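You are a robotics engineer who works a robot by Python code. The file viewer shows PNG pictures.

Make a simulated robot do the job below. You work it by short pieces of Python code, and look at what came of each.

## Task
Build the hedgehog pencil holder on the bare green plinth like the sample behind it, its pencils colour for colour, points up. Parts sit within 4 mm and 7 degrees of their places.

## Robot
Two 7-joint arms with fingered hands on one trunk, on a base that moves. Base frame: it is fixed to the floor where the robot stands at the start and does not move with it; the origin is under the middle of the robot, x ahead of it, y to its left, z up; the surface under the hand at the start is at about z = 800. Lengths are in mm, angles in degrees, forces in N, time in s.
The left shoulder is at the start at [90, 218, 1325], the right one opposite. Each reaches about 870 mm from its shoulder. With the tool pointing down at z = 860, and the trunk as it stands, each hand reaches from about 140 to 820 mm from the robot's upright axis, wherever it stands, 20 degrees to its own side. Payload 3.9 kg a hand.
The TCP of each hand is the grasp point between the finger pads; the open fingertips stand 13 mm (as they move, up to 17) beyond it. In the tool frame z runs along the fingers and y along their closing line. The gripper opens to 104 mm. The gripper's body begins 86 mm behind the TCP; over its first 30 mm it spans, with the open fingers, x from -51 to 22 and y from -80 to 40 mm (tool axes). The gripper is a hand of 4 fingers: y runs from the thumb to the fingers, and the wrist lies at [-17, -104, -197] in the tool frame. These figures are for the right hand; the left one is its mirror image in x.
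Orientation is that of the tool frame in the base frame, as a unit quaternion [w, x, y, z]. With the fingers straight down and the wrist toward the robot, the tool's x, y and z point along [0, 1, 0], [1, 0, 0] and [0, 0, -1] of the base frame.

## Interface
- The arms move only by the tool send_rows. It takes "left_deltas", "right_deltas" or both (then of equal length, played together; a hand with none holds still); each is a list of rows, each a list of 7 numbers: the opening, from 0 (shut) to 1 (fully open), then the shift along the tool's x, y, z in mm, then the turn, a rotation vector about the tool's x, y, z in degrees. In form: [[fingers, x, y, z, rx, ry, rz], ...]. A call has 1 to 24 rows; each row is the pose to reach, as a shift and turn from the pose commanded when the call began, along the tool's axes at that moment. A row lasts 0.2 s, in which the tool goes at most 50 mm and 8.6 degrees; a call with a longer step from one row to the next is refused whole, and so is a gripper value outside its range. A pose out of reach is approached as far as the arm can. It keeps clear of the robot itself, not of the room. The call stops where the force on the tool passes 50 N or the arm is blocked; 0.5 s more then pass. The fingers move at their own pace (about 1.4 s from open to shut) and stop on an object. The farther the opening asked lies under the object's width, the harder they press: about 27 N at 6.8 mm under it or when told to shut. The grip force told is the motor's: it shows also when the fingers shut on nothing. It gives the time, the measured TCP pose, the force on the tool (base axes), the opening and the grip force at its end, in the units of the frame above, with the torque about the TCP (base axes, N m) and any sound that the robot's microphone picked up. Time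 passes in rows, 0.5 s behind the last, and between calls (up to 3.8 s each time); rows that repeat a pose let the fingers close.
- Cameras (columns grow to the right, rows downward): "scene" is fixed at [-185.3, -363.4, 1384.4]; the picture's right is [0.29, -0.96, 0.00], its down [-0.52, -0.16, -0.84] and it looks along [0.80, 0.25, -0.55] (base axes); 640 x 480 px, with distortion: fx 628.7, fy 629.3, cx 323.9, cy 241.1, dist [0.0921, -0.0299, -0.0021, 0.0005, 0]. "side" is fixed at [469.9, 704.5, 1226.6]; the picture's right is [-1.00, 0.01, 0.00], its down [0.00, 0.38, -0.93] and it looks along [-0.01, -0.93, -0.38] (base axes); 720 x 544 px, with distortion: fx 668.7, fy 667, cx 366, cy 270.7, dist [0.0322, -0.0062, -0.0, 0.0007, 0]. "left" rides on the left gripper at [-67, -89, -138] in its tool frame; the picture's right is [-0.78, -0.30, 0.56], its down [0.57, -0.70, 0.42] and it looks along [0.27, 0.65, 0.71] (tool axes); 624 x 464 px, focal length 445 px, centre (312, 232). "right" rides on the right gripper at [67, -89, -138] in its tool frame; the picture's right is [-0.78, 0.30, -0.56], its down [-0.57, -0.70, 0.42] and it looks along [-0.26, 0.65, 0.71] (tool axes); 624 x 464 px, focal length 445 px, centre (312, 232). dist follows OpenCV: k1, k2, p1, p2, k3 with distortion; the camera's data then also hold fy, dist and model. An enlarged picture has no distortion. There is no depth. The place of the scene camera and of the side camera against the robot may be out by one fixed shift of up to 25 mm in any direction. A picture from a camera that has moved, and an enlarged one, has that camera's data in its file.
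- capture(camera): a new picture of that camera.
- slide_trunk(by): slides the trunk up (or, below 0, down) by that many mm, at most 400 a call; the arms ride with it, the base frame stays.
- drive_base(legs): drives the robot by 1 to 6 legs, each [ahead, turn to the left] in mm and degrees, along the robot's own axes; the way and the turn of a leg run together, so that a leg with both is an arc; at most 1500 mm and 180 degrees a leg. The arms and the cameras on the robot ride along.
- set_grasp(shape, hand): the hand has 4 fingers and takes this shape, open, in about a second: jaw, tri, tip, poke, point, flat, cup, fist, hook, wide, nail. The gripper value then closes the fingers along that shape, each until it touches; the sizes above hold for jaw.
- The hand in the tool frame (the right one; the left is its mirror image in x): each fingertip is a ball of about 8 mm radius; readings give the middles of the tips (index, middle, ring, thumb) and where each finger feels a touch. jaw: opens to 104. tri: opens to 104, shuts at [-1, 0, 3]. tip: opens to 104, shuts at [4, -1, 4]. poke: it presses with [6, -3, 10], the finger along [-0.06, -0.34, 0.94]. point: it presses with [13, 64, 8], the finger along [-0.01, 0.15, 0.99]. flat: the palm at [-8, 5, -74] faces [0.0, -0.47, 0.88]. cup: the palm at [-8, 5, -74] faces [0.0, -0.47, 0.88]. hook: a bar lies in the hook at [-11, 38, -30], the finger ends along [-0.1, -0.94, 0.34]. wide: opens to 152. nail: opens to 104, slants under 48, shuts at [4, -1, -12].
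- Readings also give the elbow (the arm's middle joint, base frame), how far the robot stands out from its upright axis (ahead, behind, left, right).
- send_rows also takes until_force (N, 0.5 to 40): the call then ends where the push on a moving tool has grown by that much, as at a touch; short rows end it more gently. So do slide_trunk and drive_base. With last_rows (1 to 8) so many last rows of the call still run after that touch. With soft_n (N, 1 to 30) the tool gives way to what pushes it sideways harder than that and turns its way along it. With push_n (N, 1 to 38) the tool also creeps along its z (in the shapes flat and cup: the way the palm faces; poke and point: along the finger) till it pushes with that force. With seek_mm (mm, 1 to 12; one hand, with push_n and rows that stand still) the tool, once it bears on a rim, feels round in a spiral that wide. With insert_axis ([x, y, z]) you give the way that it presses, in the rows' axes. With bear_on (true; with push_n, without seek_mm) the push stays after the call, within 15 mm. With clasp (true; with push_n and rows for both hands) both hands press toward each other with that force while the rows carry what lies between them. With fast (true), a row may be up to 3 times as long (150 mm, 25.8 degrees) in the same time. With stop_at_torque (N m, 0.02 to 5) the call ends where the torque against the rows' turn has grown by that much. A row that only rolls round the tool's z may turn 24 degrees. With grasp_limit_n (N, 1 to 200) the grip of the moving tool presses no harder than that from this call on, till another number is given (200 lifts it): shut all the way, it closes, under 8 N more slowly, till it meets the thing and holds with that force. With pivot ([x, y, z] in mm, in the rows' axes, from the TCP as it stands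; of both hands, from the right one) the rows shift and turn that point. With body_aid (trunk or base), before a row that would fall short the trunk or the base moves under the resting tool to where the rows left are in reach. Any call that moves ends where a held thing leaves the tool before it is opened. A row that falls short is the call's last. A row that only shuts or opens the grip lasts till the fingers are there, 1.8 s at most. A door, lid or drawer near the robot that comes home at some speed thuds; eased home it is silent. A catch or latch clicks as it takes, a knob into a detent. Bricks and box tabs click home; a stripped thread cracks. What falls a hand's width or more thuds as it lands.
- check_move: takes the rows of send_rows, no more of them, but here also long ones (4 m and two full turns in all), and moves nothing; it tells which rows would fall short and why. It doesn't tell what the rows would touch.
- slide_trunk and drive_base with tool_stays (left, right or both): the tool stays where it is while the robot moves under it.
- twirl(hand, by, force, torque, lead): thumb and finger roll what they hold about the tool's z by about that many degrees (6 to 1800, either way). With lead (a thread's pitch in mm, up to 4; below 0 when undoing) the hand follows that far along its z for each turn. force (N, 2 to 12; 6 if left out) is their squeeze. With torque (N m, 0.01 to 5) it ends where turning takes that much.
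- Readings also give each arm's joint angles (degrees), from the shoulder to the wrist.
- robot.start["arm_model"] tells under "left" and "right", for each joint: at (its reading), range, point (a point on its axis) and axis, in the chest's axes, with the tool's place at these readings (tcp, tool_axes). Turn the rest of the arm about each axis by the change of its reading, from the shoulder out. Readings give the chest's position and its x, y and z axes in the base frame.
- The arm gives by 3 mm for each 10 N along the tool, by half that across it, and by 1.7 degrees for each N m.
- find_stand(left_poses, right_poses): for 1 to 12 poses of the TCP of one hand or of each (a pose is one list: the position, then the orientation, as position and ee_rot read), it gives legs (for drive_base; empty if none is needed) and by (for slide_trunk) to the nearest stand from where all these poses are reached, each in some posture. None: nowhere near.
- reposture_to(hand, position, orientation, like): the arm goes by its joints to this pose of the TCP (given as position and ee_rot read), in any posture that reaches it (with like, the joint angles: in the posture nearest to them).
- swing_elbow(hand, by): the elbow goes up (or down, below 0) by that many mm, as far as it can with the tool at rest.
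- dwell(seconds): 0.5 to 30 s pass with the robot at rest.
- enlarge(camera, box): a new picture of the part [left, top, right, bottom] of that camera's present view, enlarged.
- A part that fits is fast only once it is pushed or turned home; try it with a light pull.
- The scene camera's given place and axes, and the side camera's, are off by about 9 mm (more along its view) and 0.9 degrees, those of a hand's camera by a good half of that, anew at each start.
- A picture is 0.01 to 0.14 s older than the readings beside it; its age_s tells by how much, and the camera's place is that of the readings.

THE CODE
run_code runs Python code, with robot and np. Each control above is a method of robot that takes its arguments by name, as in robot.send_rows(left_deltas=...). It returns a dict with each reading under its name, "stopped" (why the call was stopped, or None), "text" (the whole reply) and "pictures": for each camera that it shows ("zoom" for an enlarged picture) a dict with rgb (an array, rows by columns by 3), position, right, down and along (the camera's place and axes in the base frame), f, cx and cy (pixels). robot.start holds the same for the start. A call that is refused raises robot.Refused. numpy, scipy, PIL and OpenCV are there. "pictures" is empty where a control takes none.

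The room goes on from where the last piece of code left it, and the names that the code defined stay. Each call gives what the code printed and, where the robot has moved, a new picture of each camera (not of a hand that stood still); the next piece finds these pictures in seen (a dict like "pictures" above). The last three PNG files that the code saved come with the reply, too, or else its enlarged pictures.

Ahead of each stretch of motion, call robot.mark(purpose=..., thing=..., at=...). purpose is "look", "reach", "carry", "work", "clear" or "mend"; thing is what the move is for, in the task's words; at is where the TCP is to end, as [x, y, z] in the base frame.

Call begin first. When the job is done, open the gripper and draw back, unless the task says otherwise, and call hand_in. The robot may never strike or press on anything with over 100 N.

Request:
begin()

```text
The code runs in /workdir/runs/start0.
t: 0.0
left_position: [620.4, 16.3, 1129.6]
left_ee_rot: [-0.001, 0.707, 0.707, 0.0]
left_wrist_force: [-0.5, 0.2, 0.1]
left_wrist_torque: [0.01, -0.05, 0.02]
left_opening: 103.5
left_gripper_force: 0.0
left_shape: jaw
left_fingertips: [[-11.6, 59.0, 2.7], [11.9, 59.6, 3.8], [34.7, 60.3, -0.6], [0.0, -59.3, 1.1]]
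left_joint angles: [76.0, 44.1, -59.5, 88.7, -125.9, 78.9, -121.1]
left_elbow: [355.3, 334.2, 1309.2]
right_position: [447.3, -374.5, 1118.0]
right_ee_rot: [0.0, 0.707, 0.707, 0.0]
right_wrist_force: [0.6, 0.1, -0.3]
right_wrist_torque: [0.0, -0.01, 0.0]
right_opening: 103.7
right_gripper_force: 0.0
right_shape: jaw
right_fingertips: [[11.8, 58.9, 2.7], [-11.4, 59.6, 4.4], [-35.2, 59.0, -0.5], [0.3, -60.2, 0.8]]
right_joint angles: [6.4, 146.3, -41.6, 137.6, 28.3, -3.2, 101.7]
right_elbow: [76.2, -397.7, 1540.4]
trunk travel left (down, up): [-763.0, 177.0]
robot x, y, heading: [-0.2, 1.6, 0.1]
stands out: [698.0, 235.0, 408.0, 478.0]
chest position: [-0.7, -0.5, 1309.7]
chest axes: [[1.0, 0.0, -0.0002], [0.0, 1.0, 0.0001], [0.0002, -0.0001, 1.0]]
at 0 s; pictures: scene, right, left, side
```

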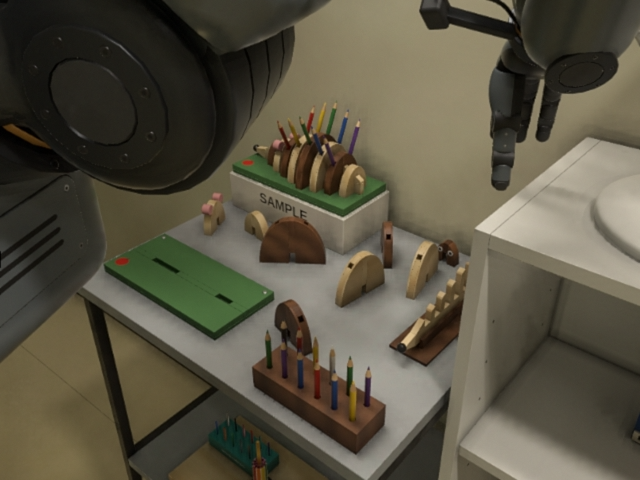

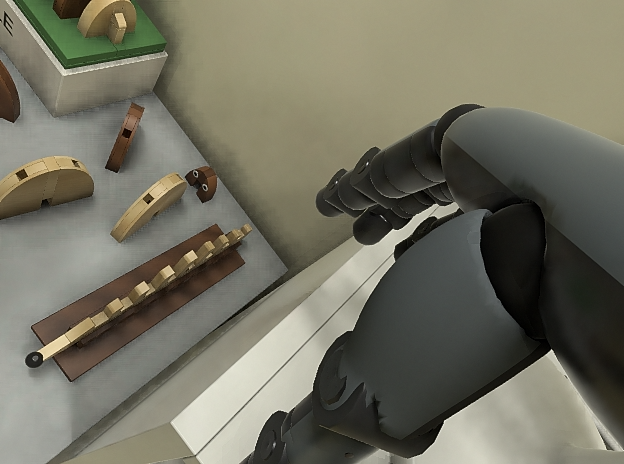

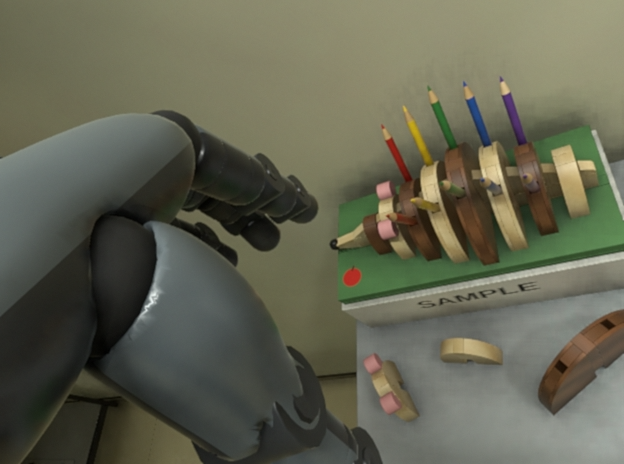

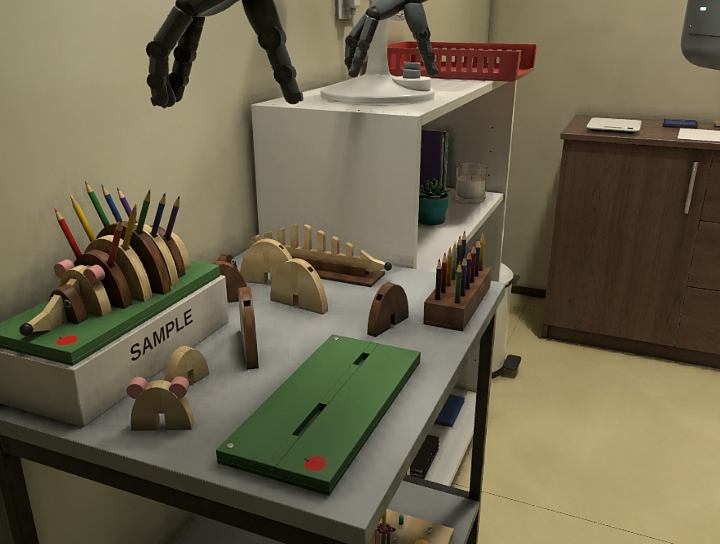

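```python
import numpy as np, cv2
from PIL import Image
print(robot.start.keys())
for k,v in robot.start['pictures'].items():
    print(k,{a:(b if a!='rgb' else b.shape) for a,b in v.items()})
print(robot.start['arm_model'])
def save(p,name):
    Image.fromarray(p['rgb']).save(name)
r=robot.enlarge(camera='side',box=[0,170,240,400]); z1=r['pictures']['zoom']; save(z1,'a.png')
print({a:(b if a!='rgb' else b.shape) for a,b in z1.items()})
r=robot.enlarge(camera='side',box=[200,200,420,380]); z2=r['pictures']['zoom']; save(z2,'b.png')
r=robot.enlarge(camera='scene',box=[220,90,400,240]); z3=r['pictures']['zoom']; save(z3,'c.png')
```

```text
dict_keys(['stopped', 'text', 't', 'left_position', 'left_ee_rot', 'left_wrist_force', 'left_wrist_torque', 'left_opening', 'left_gripper_force', 'left_shape', 'left_fingertips', 'left_joint angles', 'left_elbow', 'right_position', 'right_ee_rot', 'right_wrist_force', 'right_wrist_torque', 'right_opening', 'right_gripper_force', 'right_shape', 'right_fingertips', 'right_joint angles', 'right_elbow', 'trunk travel left (down, up)', 'robot x, y, heading', 'stands out', 'chest position', 'chest axes', 'pictures', 'arm_model'])
scene {'position': array([-185.3, -363.4, 1384.4]), 'right': array([ 0.2932, -0.9561,  0.    ]), 'down': array([-0.5213, -0.1599, -0.8382]), 'along': array([ 0.8014,  0.2457, -0.5453]), 'f': 628.7, 'cx': 323.9, 'cy': 241.1, 'fy': 629.3, 'dist': array([ 0.0921, -0.0299, -0.0021,  0.0005,  0.    ]), 'model': 'radial', 'age_s': 0.087, 'rgb': (480, 640, 3)}
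right {'position': array([ 356. , -306.7, 1254. ]), 'right': array([ 0.2969, -0.776 ,  0.5565]), 'down': array([-0.7015, -0.5726, -0.4243]), 'along': array([ 0.6479, -0.2643, -0.7144]), 'f': 445.1, 'cx': 312.0, 'cy': 232.0, 'age_s': 0.105, 'rgb': (464, 624, 3)}
left {'position': array([ 529.8,  -50.8, 1268.7]), 'right': array([-0.2959, -0.7763, -0.5566]), 'down': array([-0.7028,  0.5716, -0.4237]), 'along': array([ 0.6471,  0.2657, -0.7147]), 'f': 445.1, 'cx': 312.0, 'cy': 232.0, 'age_s': 0.074, 'rgb': (464, 624, 3)}
side {'position': array([ 469.9,  704.5, 1226.6]), 'right': array([-0.9999,  0.0129,  0.    ]), 'down': array([ 0.0048,  0.3751, -0.927 ]), 'along': array([-0.012 , -0.9269, -0.3752]), 'f': 668.7, 'cx': 366.0, 'cy': 270.7, 'fy': 667.0, 'dist': array([ 0.0322, -0.0062, -0.    ,  0.0007,  0.    ]), 'model': 'radial', 'age_s': 0.094, 'rgb': (544, 720, 3)}
{'left': {'at': [75.95, 44.06, -59.47, 88.74, -125.89, 78.95, -121.07], 'range': [[-66.0, 170.0], [-23.0, 147.0], [-147.0, 147.0], [2.0, 144.0], [-164.0, 164.0], [-115.0, 115.0], [-172.0, 172.0]], 'point': [[69.8, 153.7, 0.1], [89.7, 218.6, 14.9], [164.8, 261.6, 8.6], [354.9, 336.6, -1.7], [437.0, 260.2, 12.6], [515.4, 33.6, 16.1], [548.5, 33.6, -27.8]], 'axis': [[0.0001, -0.9554, -0.2954], [0.2426, -0.2866, 0.9268], [-0.8654, -0.4958, 0.0732], [0.0138, -0.1696, -0.9854], [-0.5198, 0.8407, -0.1519], [0.6839, 0.5161, 0.5157], [-0.602, 0.0, 0.7985]], 'slides': [False, False, False, False, False, False, False], 'tcp': [619.9, 16.8, -180.4], 'tool_axes': [[-0.0001, 1.0, -0.0001], [1.0, 0.0001, 0.0003], [0.0003, -0.0001, -1.0]]}, 'right': {'at': [6.38, 146.28, -41.63, 137.56, 28.35, -3.17, 101.67], 'range': [[-66.0, 170.0], [-23.0, 147.0], [-147.0, 147.0], [2.0, 144.0], [-164.0, 164.0], [-115.0, 115.0], [-172.0, 172.0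]], 'point': [[69.8, -153.4, 0.1], [72.1, -222.9, 0.2], [66.0, -271.1, 72.1], [75.6, -399.4, 231.2], [156.3, -416.2, 153.8], [341.6, -391.1, 3.7], [374.7, -391.0, -40.3]], 'axis': [[-0.0001, -0.9553, 0.2956], [-0.9938, -0.0329, -0.1064], [-0.0702, -0.5562, 0.8281], [0.5957, 0.6425, 0.4821], [0.5918, 0.0548, -0.8042], [0.7821, 0.2025, 0.5893], [0.6017, 0.0006, -0.7988]], 'slides': [False, False, False, False, False, False, False], 'tcp': [446.0, -374.2, -192.9], 'tool_axes': [[-0.0005, 1.0, 0.0003], [1.0, 0.0005, -0.0002], [-0.0002, 0.0003, -1.0]]}}
{'position': array([ 469.9,  704.5, 1226.6]), 'right': array([-0.9999,  0.0129,  0.    ]), 'down': array([ 0.0048,  0.3751, -0.927 ]), 'along': array([-0.012 , -0.9269, -0.3752]), 'f': 1587.7, 'cx': 864.6, 'cy': 239.2, 'age_s': 0.094, 'rgb': (546, 720, 3)}
at 0 s; pictures: a.png, b.png, c.png
```

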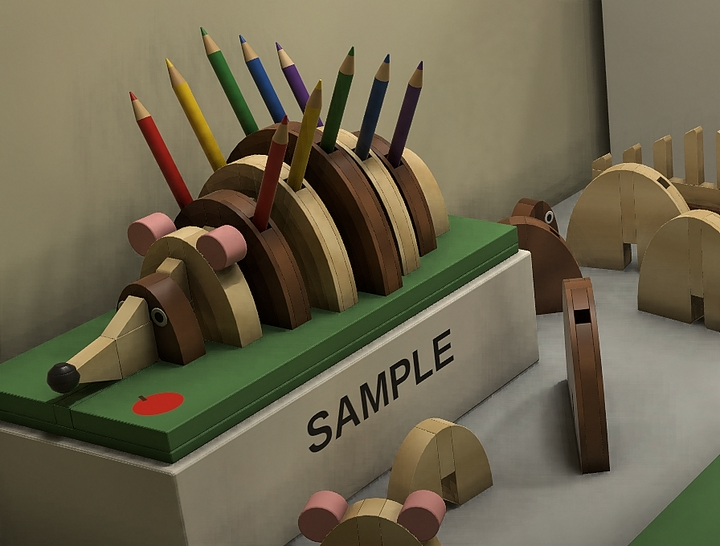

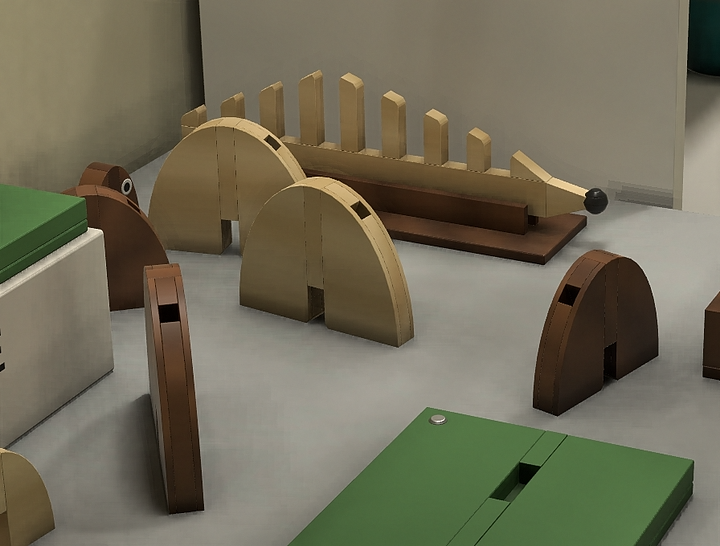

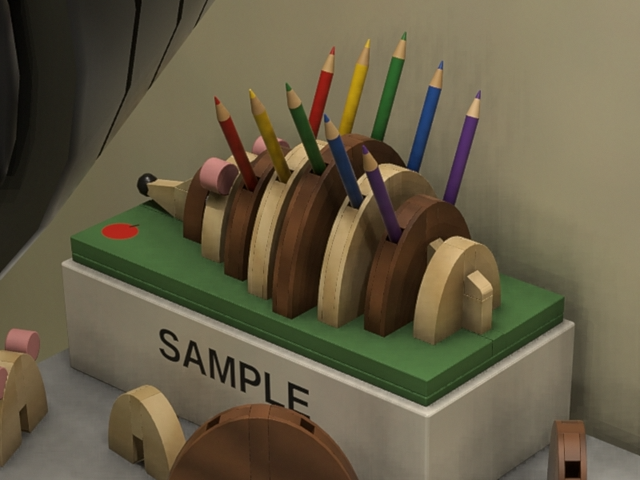

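```python
def zoom(cam,box,name=None):
    r=robot.enlarge(camera=cam,box=box); z=r['pictures']['zoom']
    if name: save(z,name)
    return z
Z={}
Z['sc_spine']=zoom('scene',[370,220,490,370],'a.png')
Z['sc_pen']=zoom('scene',[235,300,405,460],'b.png')
Z['sc_pl']=zoom('scene',[95,200,285,345],'c.png')
```

```text
at 0 s; pictures: a.png, b.png, c.png
```

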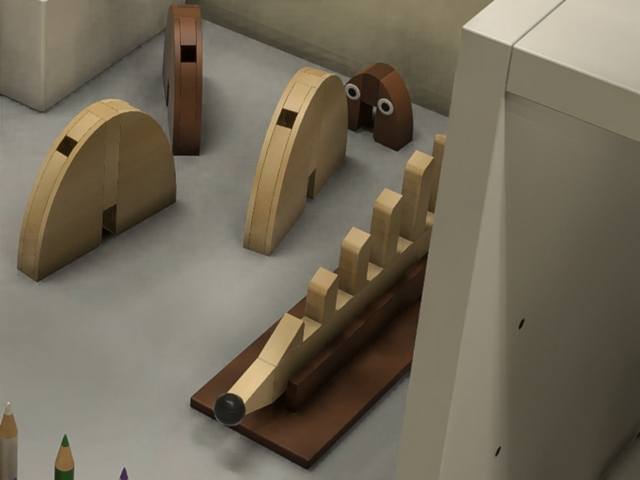

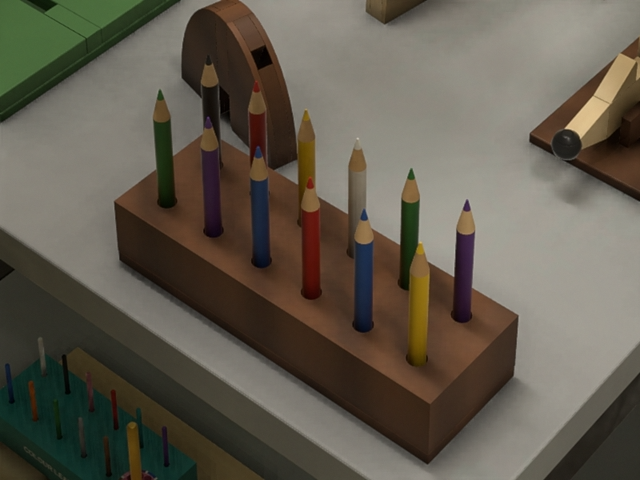

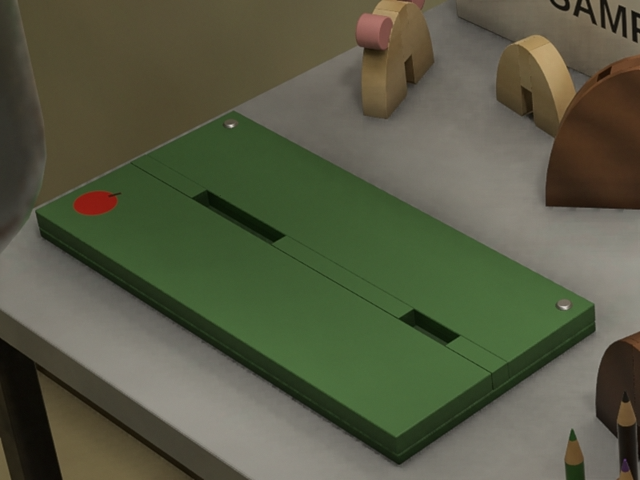

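```python
Z['r_spine']=zoom('right',[0,190,280,400],'a.png')
Z['r_sl']=zoom('right',[0,80,240,260],'b.png')
Z['l_sample']=zoom('left',[320,70,624,310],'c.png')
```

```text
at 0 s; pictures: a.png, b.png, c.png
```

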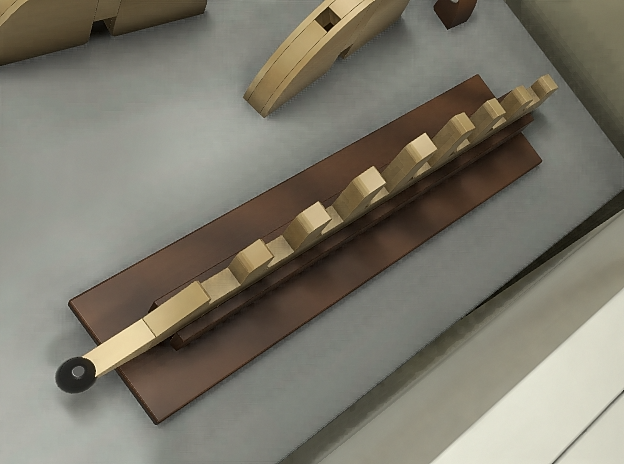

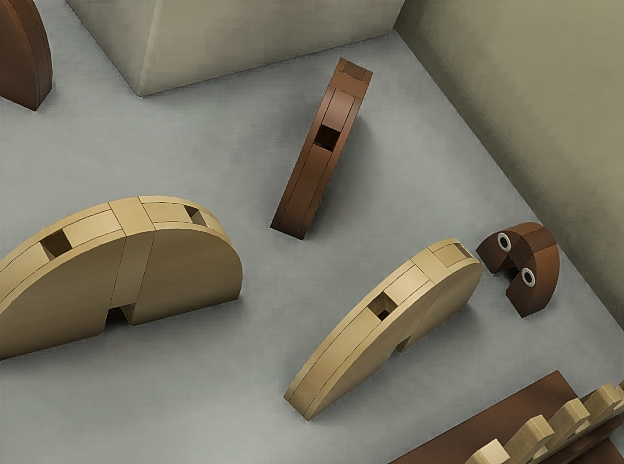

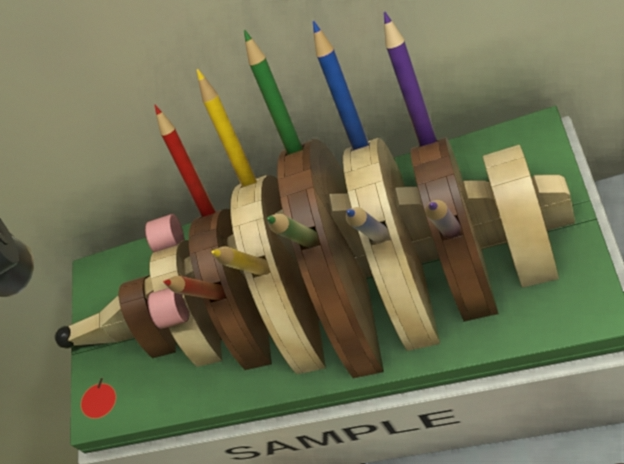

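```python
import time, pickle
from scipy.spatial.transform import Rotation as Rot
from scipy.optimize import least_squares
from PIL import ImageDraw
SZ={'scene':(640,480),'side':(720,544),'left':(624,464),'right':(624,464)}
def mosaic(cam,k=4,box=None):
    W,H=SZ[cam]
    base=robot.capture(camera=cam)
    p=base['pictures'][cam]
    f=p['f']*k; cx=(p['cx']+0.5)*k-0.5; cy=(p['cy']+0.5)*k-0.5
    out=np.zeros((H*k,W*k,3),np.float32); wt=np.zeros((H*k,W*k),np.float32)
    tw,th=W/k,H/k
    if box is None: box=[0,0,W,H]
    nx=int(np.ceil((box[2]-box[0]-tw)/(tw*0.92)))+1; ny=int(np.ceil((box[3]-box[1]-th)/(th*0.92)))+1
    for x0 in np.linspace(box[0],max(box[0],box[2]-tw),max(nx,1)):
        for y0 in np.linspace(box[1],max(box[1],box[3]-th),max(ny,1)):
            x0=min(x0,W-tw); y0=min(y0,H-th)
            z=zoom(cam,[int(x0),int(y0),int(x0+tw),int(y0+th)])
            s=f/z['f']
            M=np.array([[s,0,cx-s*z['cx']],[0,s,cy-s*z['cy']]])
            im=z['rgb'].astype(np.float32)
            h,w=im.shape[:2]
            m=np.minimum.outer(np.minimum(np.arange(h)+1,h-np.arange(h)),np.minimum(np.arange(w)+1,w-np.arange(w))).astype(np.float32)
            m=np.clip(m-2,0,20)
            a=cv2.warpAffine(im,M,(W*k,H*k),flags=cv2.INTER_LINEAR); mm=cv2.warpAffine(m,M,(W*k,H*k))
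            out+=a*mm[...,None]; wt+=mm
    out=(out/np.maximum(wt,1e-6)[...,None]).clip(0,255).astype(np.uint8)
    return dict(rgb=out,position=np.array(z['position']),right=np.array(z['right']),down=np.array(z['down']),along=np.array(z['along']),f=f,cx=cx,cy=cy,cam=cam,reading={a:b for a,b in base.items() if a not in('pictures','text')})
t=time.time()
V={}
V['scene']=mosaic('scene',4)
print(time.time()-t, V['scene']['reading'].keys())
V['side']=mosaic('side',4)
V['r0']=mosaic('right',4)
V['l0']=mosaic('left',4)
print(time.time()-t)
Image.fromarray(V['scene']['rgb']).resize((1280,960)).save('a.png')
Image.fromarray(V['side']['rgb']).resize((1440,1088)).save('b.png')
```

```text
38.981194496154785 dict_keys(['stopped', 'taken'])
145.81842017173767
at 0 s; pictures: a.png, b.png
```

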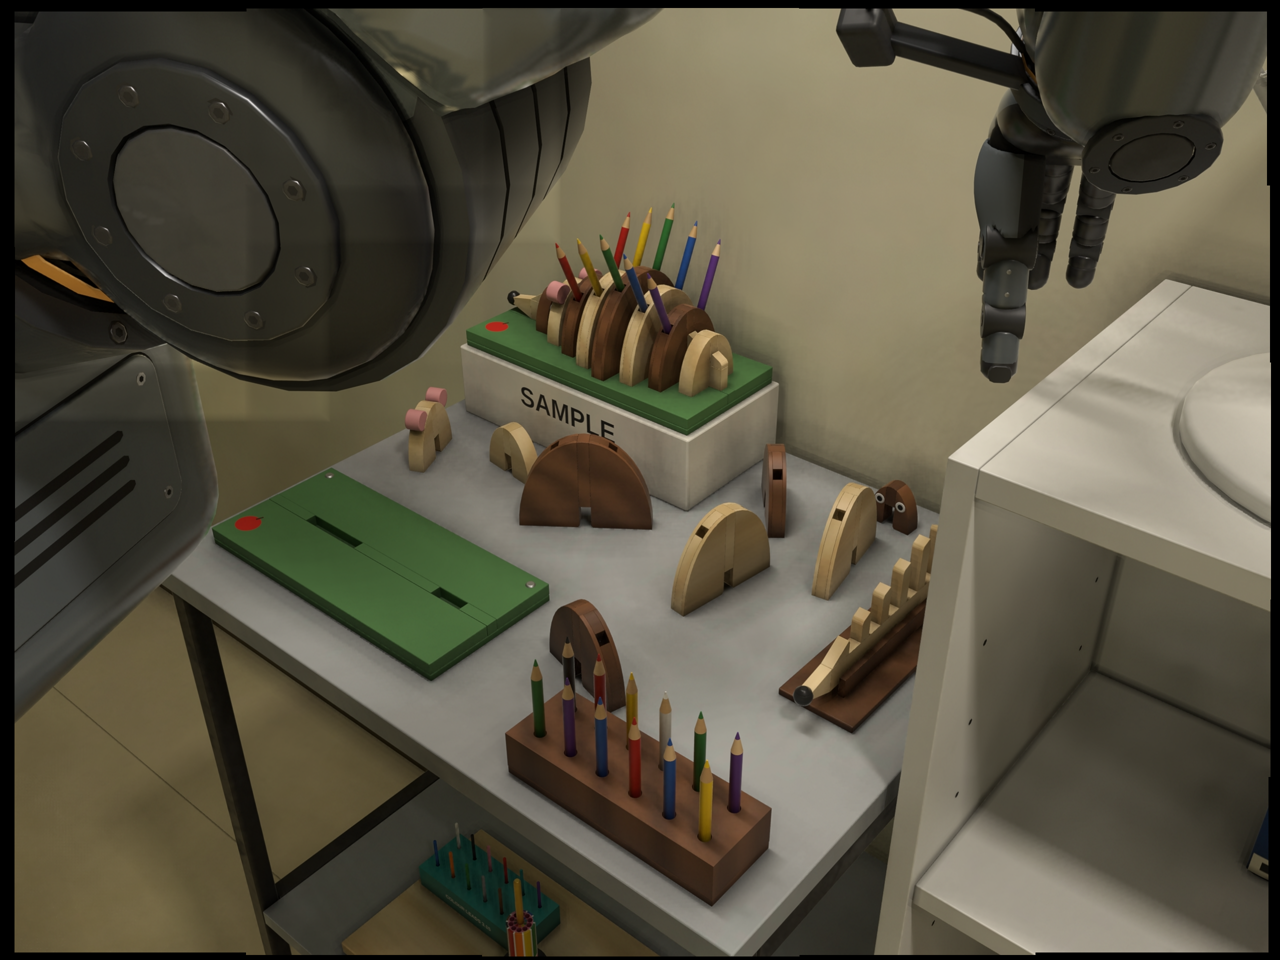

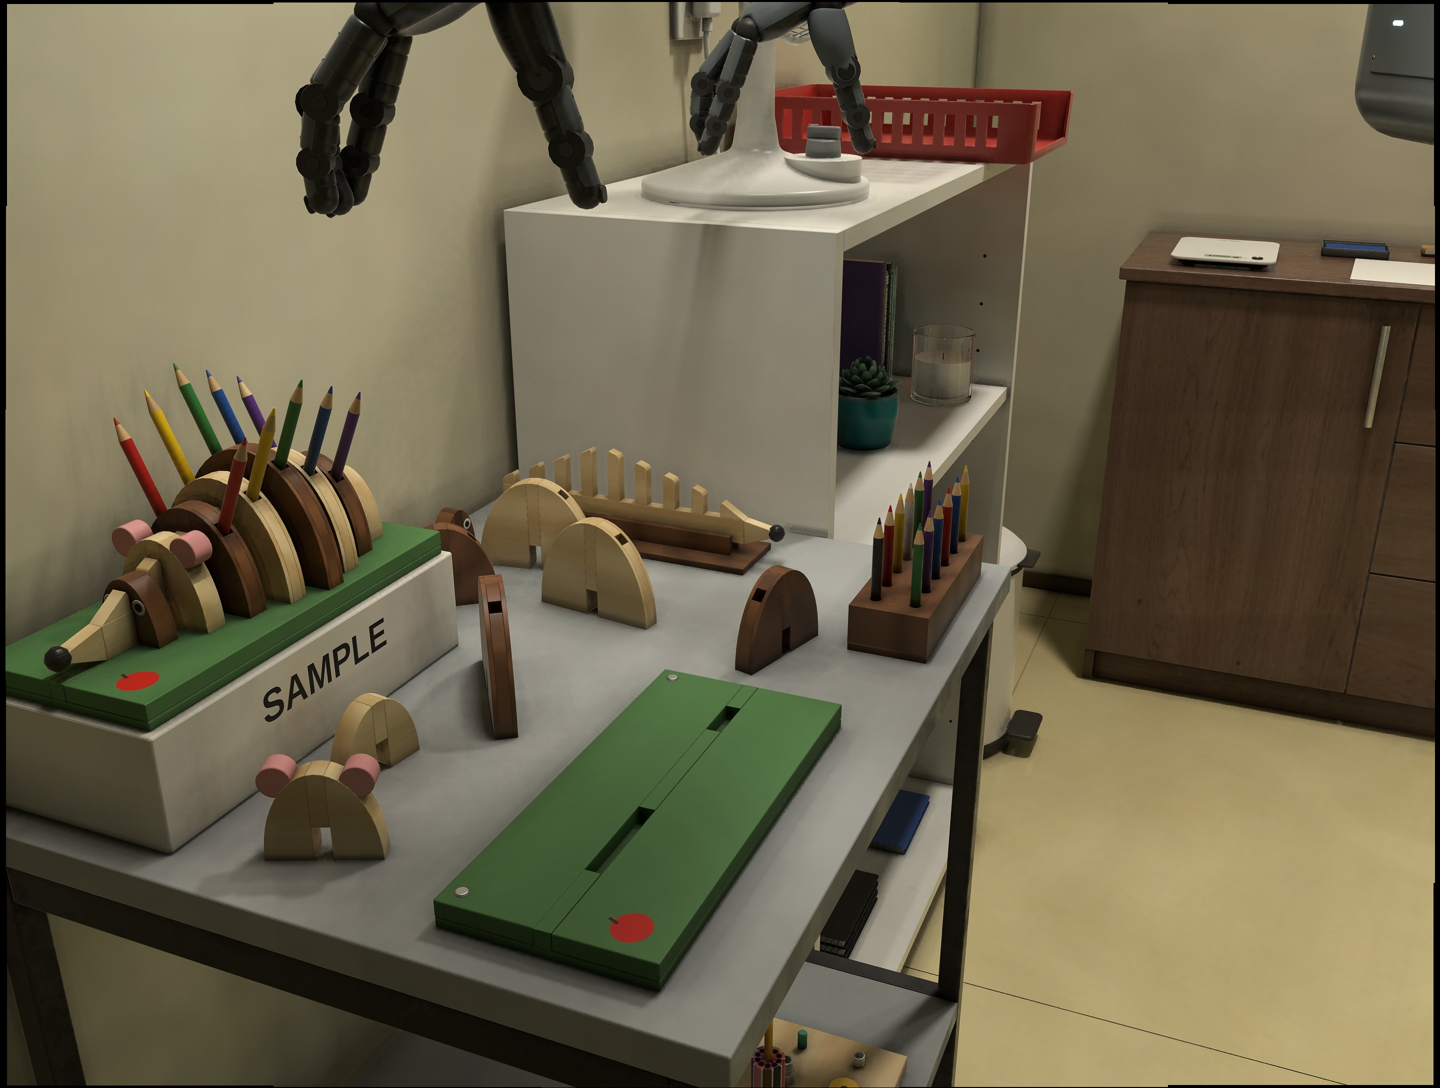

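```python
pickle.dump(V,open('V0.pkl','wb'))
def crop(v,box,name,scale=1.0,step=50,draw=None,gamma=1.0):
    if isinstance(v,str): v=V[v]
    x0,y0,x1,y1=[int(round(b)) for b in box]
    im=Image.fromarray(v['rgb']).crop((x0,y0,x1,y1))
    if gamma!=1.0: im=Image.fromarray((255*(np.array(im)/255.)**gamma).astype(np.uint8))
    im=im.resize((int((x1-x0)*scale),int((y1-y0)*scale)),Image.BICUBIC)
    d=ImageDraw.Draw(im)
    T=lambda p:((p[0]-x0+0.5)*scale-0.5,(p[1]-y0+0.5)*scale-0.5)
    if step:
        for x in range((x0//step+1)*step,x1,step):
            X=T((x,0))[0]; d.line([(X,0),(X,8)],fill=(0,255,255)); d.text((X+2,8),str(x),fill=(0,255,255))
        for y in range((y0//step+1)*step,y1,step):
            Y=T((0,y))[1]; d.line([(0,Y),(8,Y)],fill=(0,255,255)); d.text((10,Y-5),str(y),fill=(0,255,255))
    if draw:
        for it in draw:
            kind=it[0]
            if kind=='pt':
                X,Y=T(it[1]); c=it[2] if len(it)>2 else (255,0,255)
                d.line([(X-5,Y),(X-2,Y)],fill=c);d.line([(X+2,Y),(X+5,Y)],fill=c);d.line([(X,Y-5),(X,Y-2)],fill=c);d.line([(X,Y+2),(X,Y+5)],fill=c)
                if len(it)>3: d.text((X+5,Y+3),it[3],fill=c)
            elif kind=='ln':
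                d.line([T(p) for p in it[1]],fill=it[2] if len(it)>2 else (255,0,255))
    im.save(name)
crop('scene',[400,700,1400,1400],'a.png',1.0,100)
crop('side',[800,1300,1800,2000],'b.png',1.0,100)
Image.fromarray(V['r0']['rgb']).crop((0,0,1300,1700)).save('c.png')
```

```text
at 0 s; pictures: a.png, b.png, c.png
```

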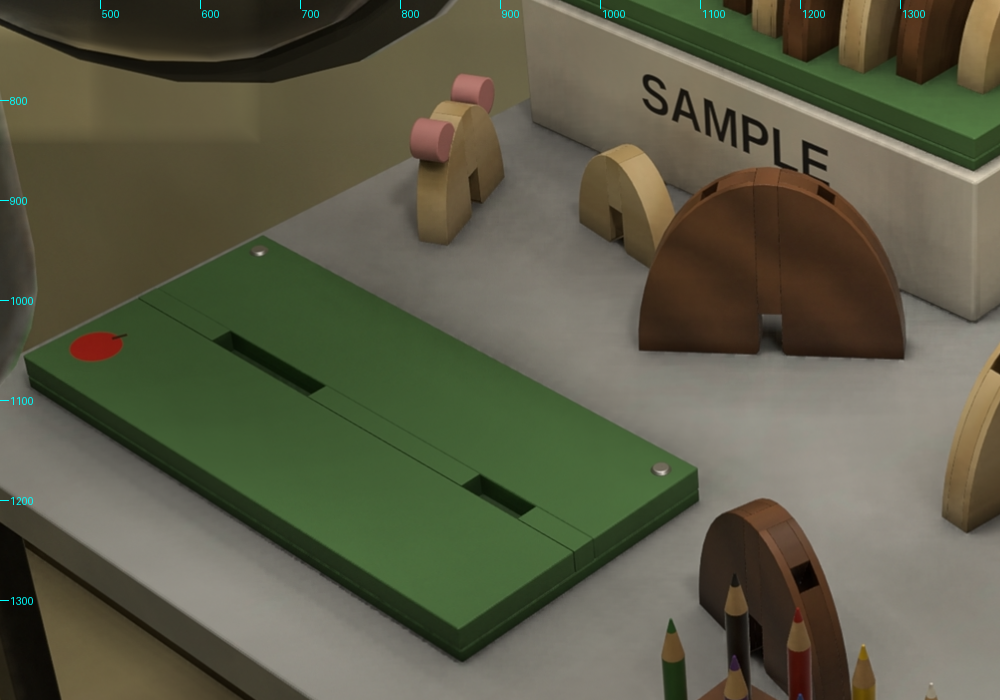

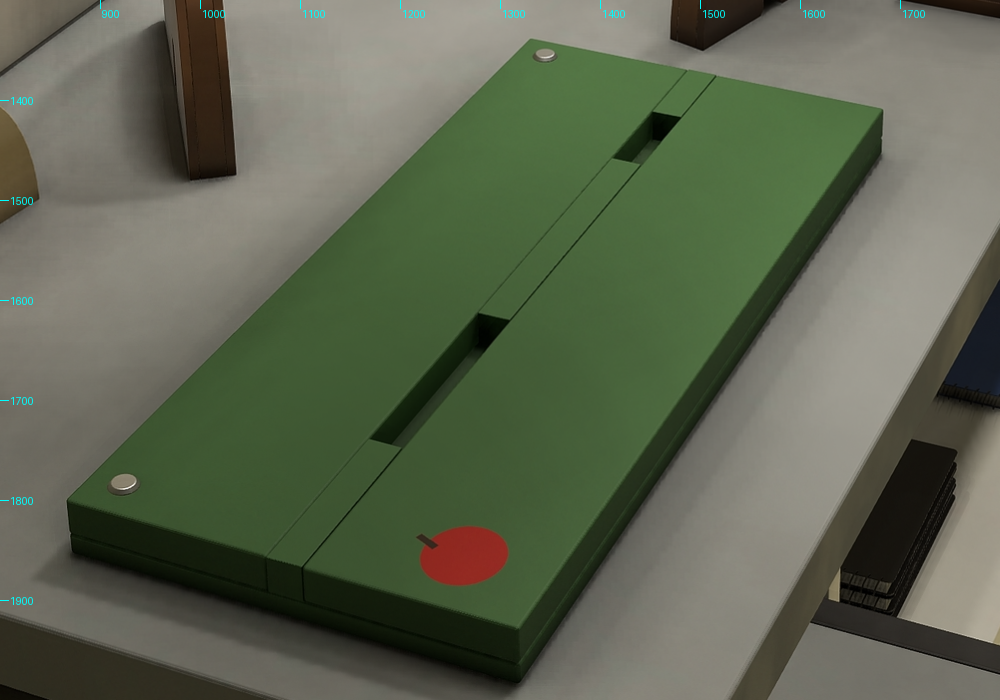

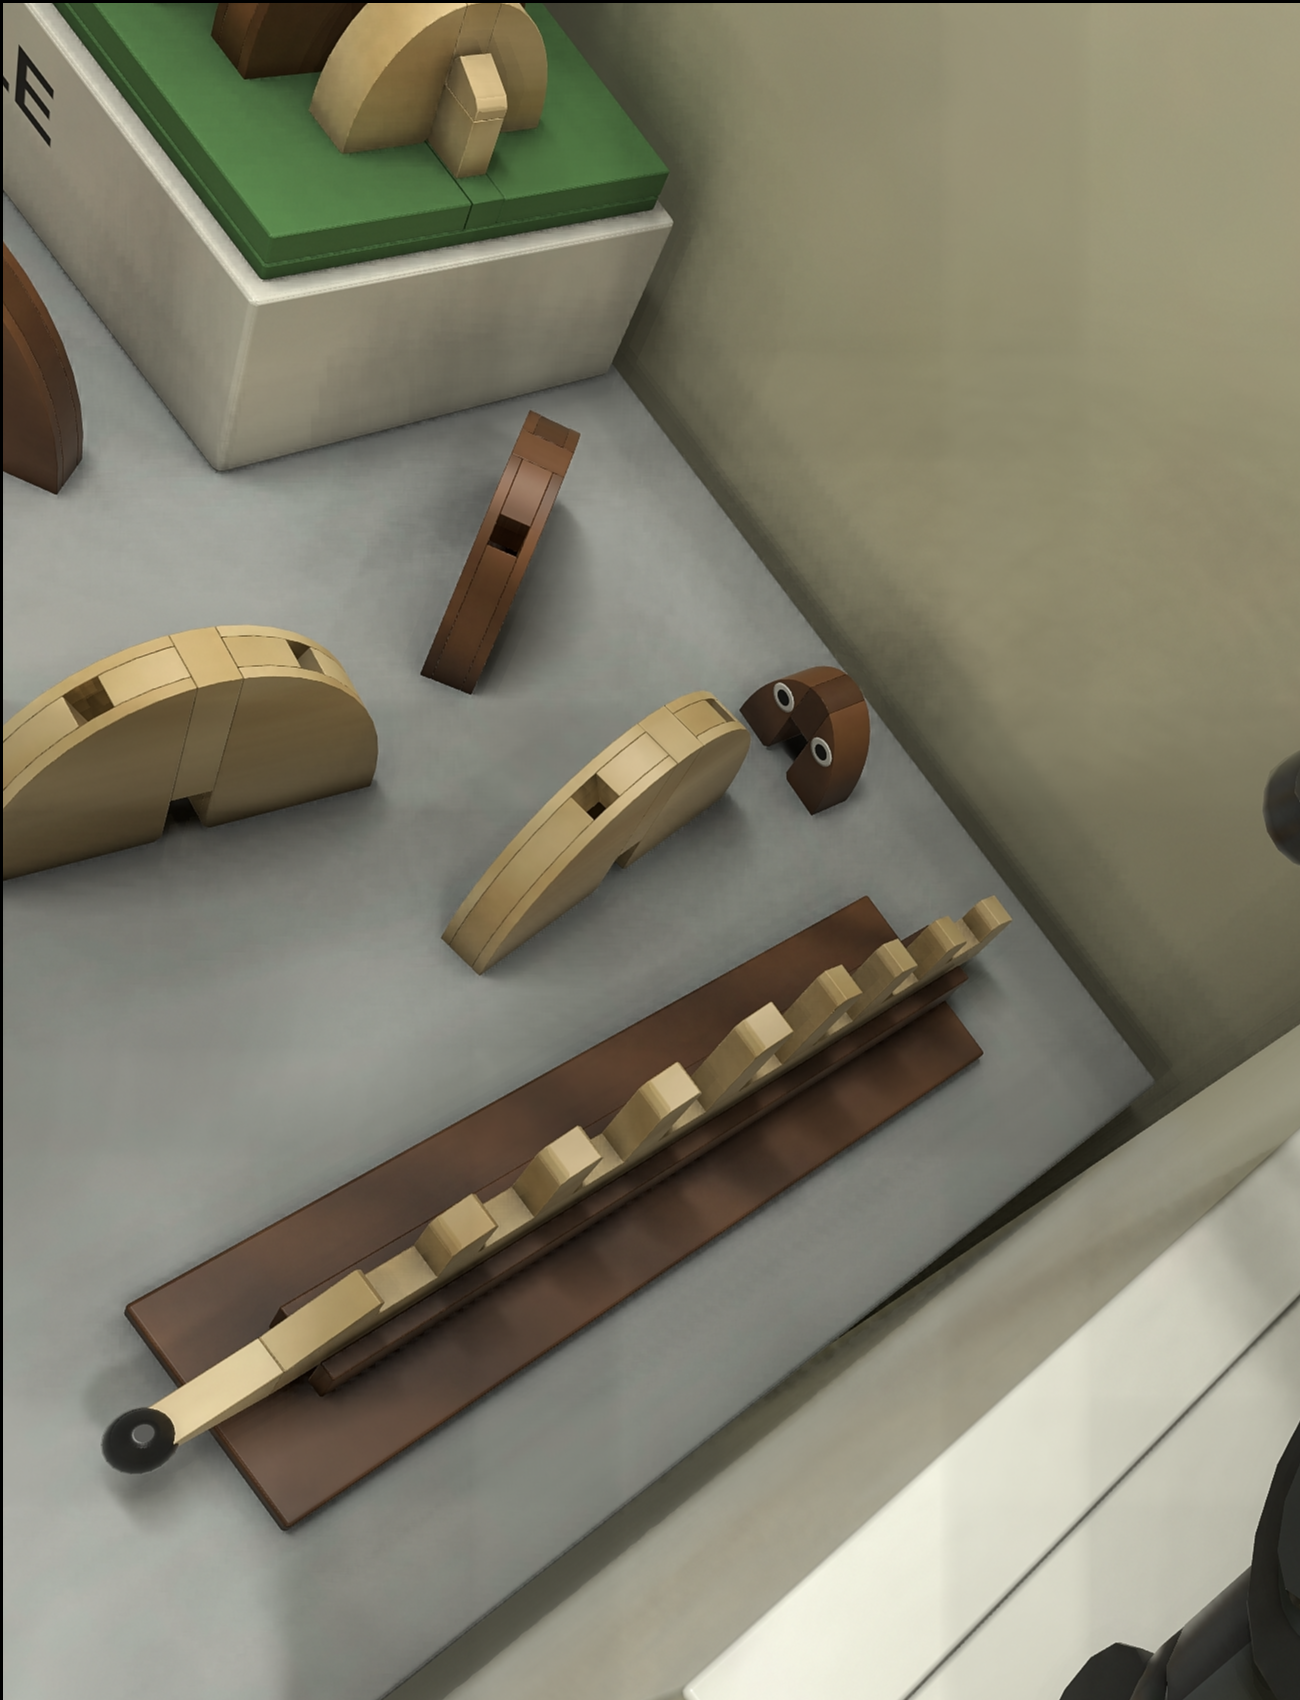

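```python
crop('scene',[1300,850,1950,1500],'a.png',1.6,50)
crop('side',[840,860,1640,1300],'b.png',1.6,50)
crop('l0',[1280,260,2496,1856],'c.png',1.0,100)
```

```text
at 0 s; pictures: a.png, b.png, c.png
```

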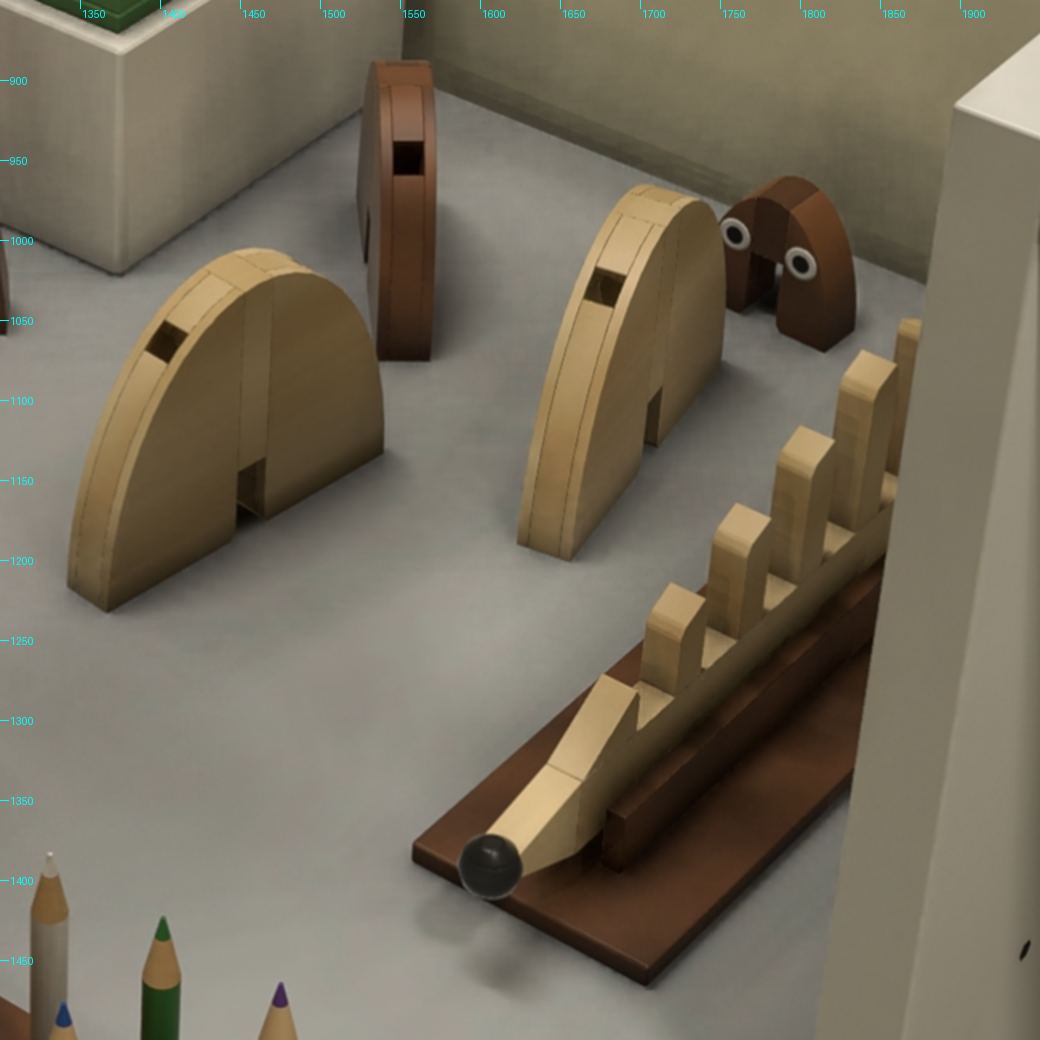

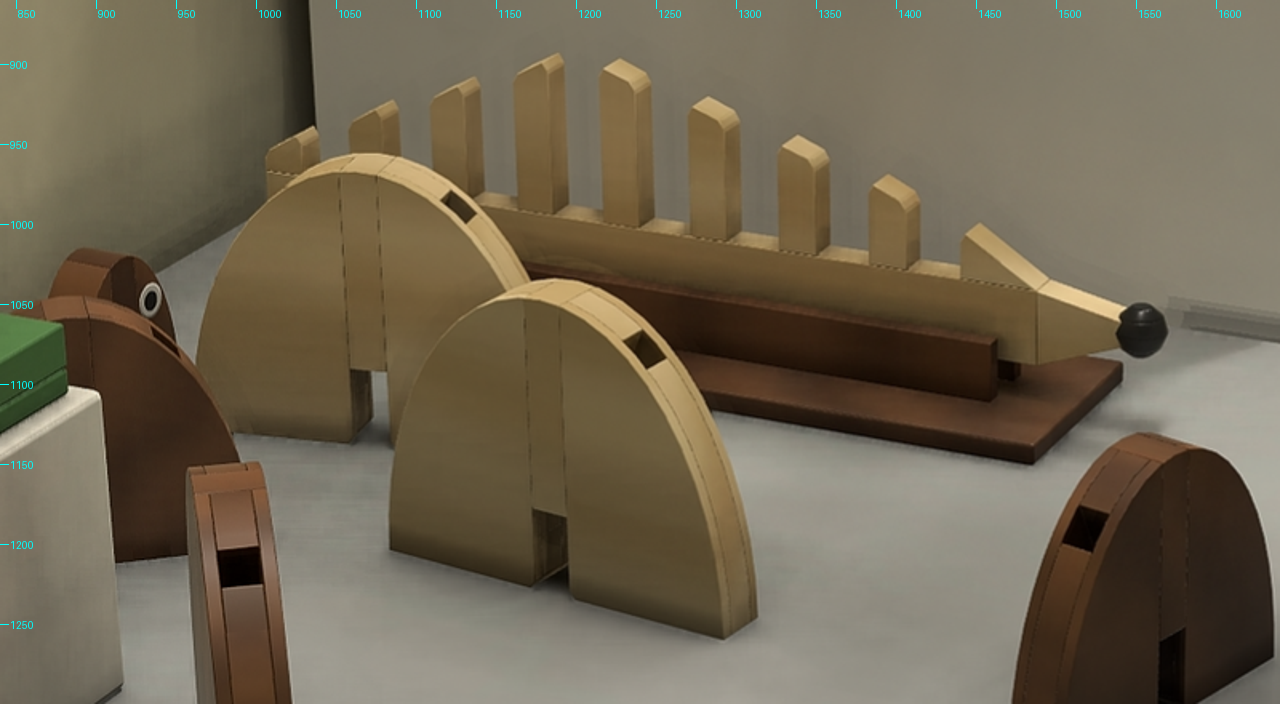

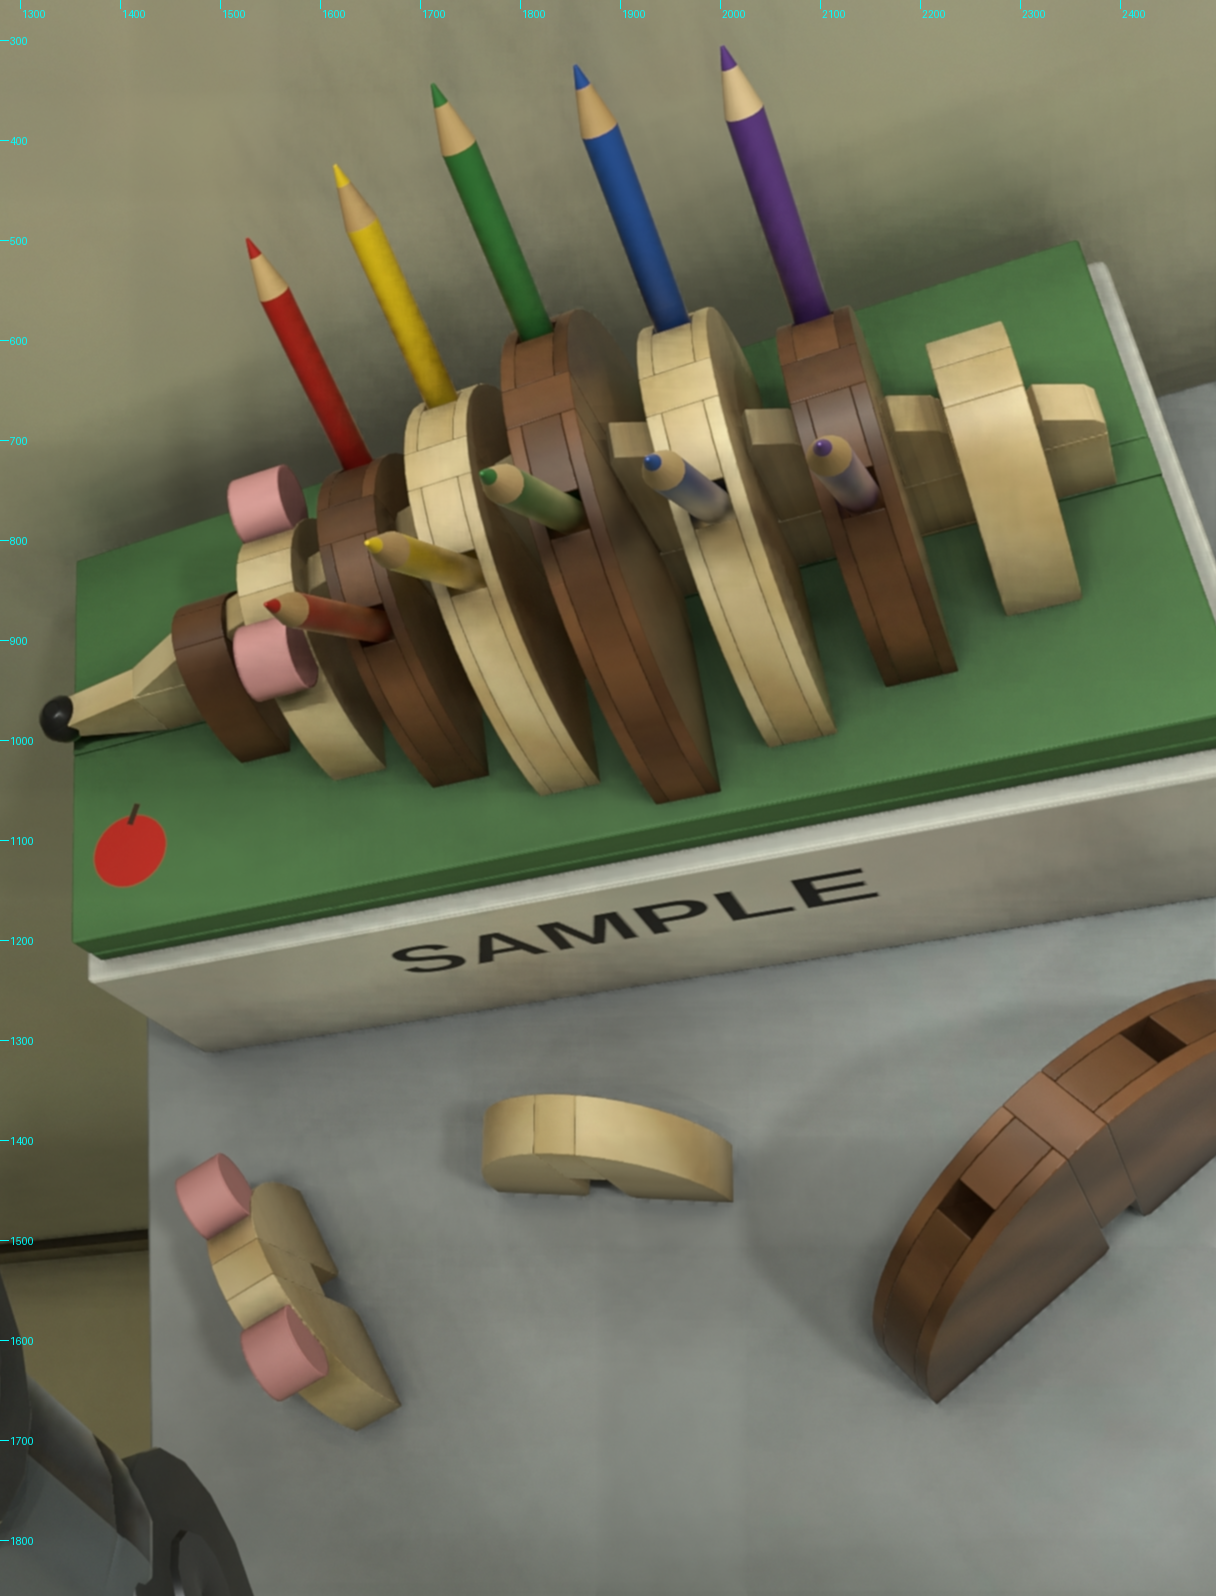

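```python
crop('scene',[880,380,1600,1060],'a.png',1.6,50)
crop('side',[0,700,1060,1760],'b.png',1.2,50)
crop('side',[1440,880,2060,1380],'c.png',2,50)
```

```text
at 0 s; pictures: a.png, b.png, c.png
```

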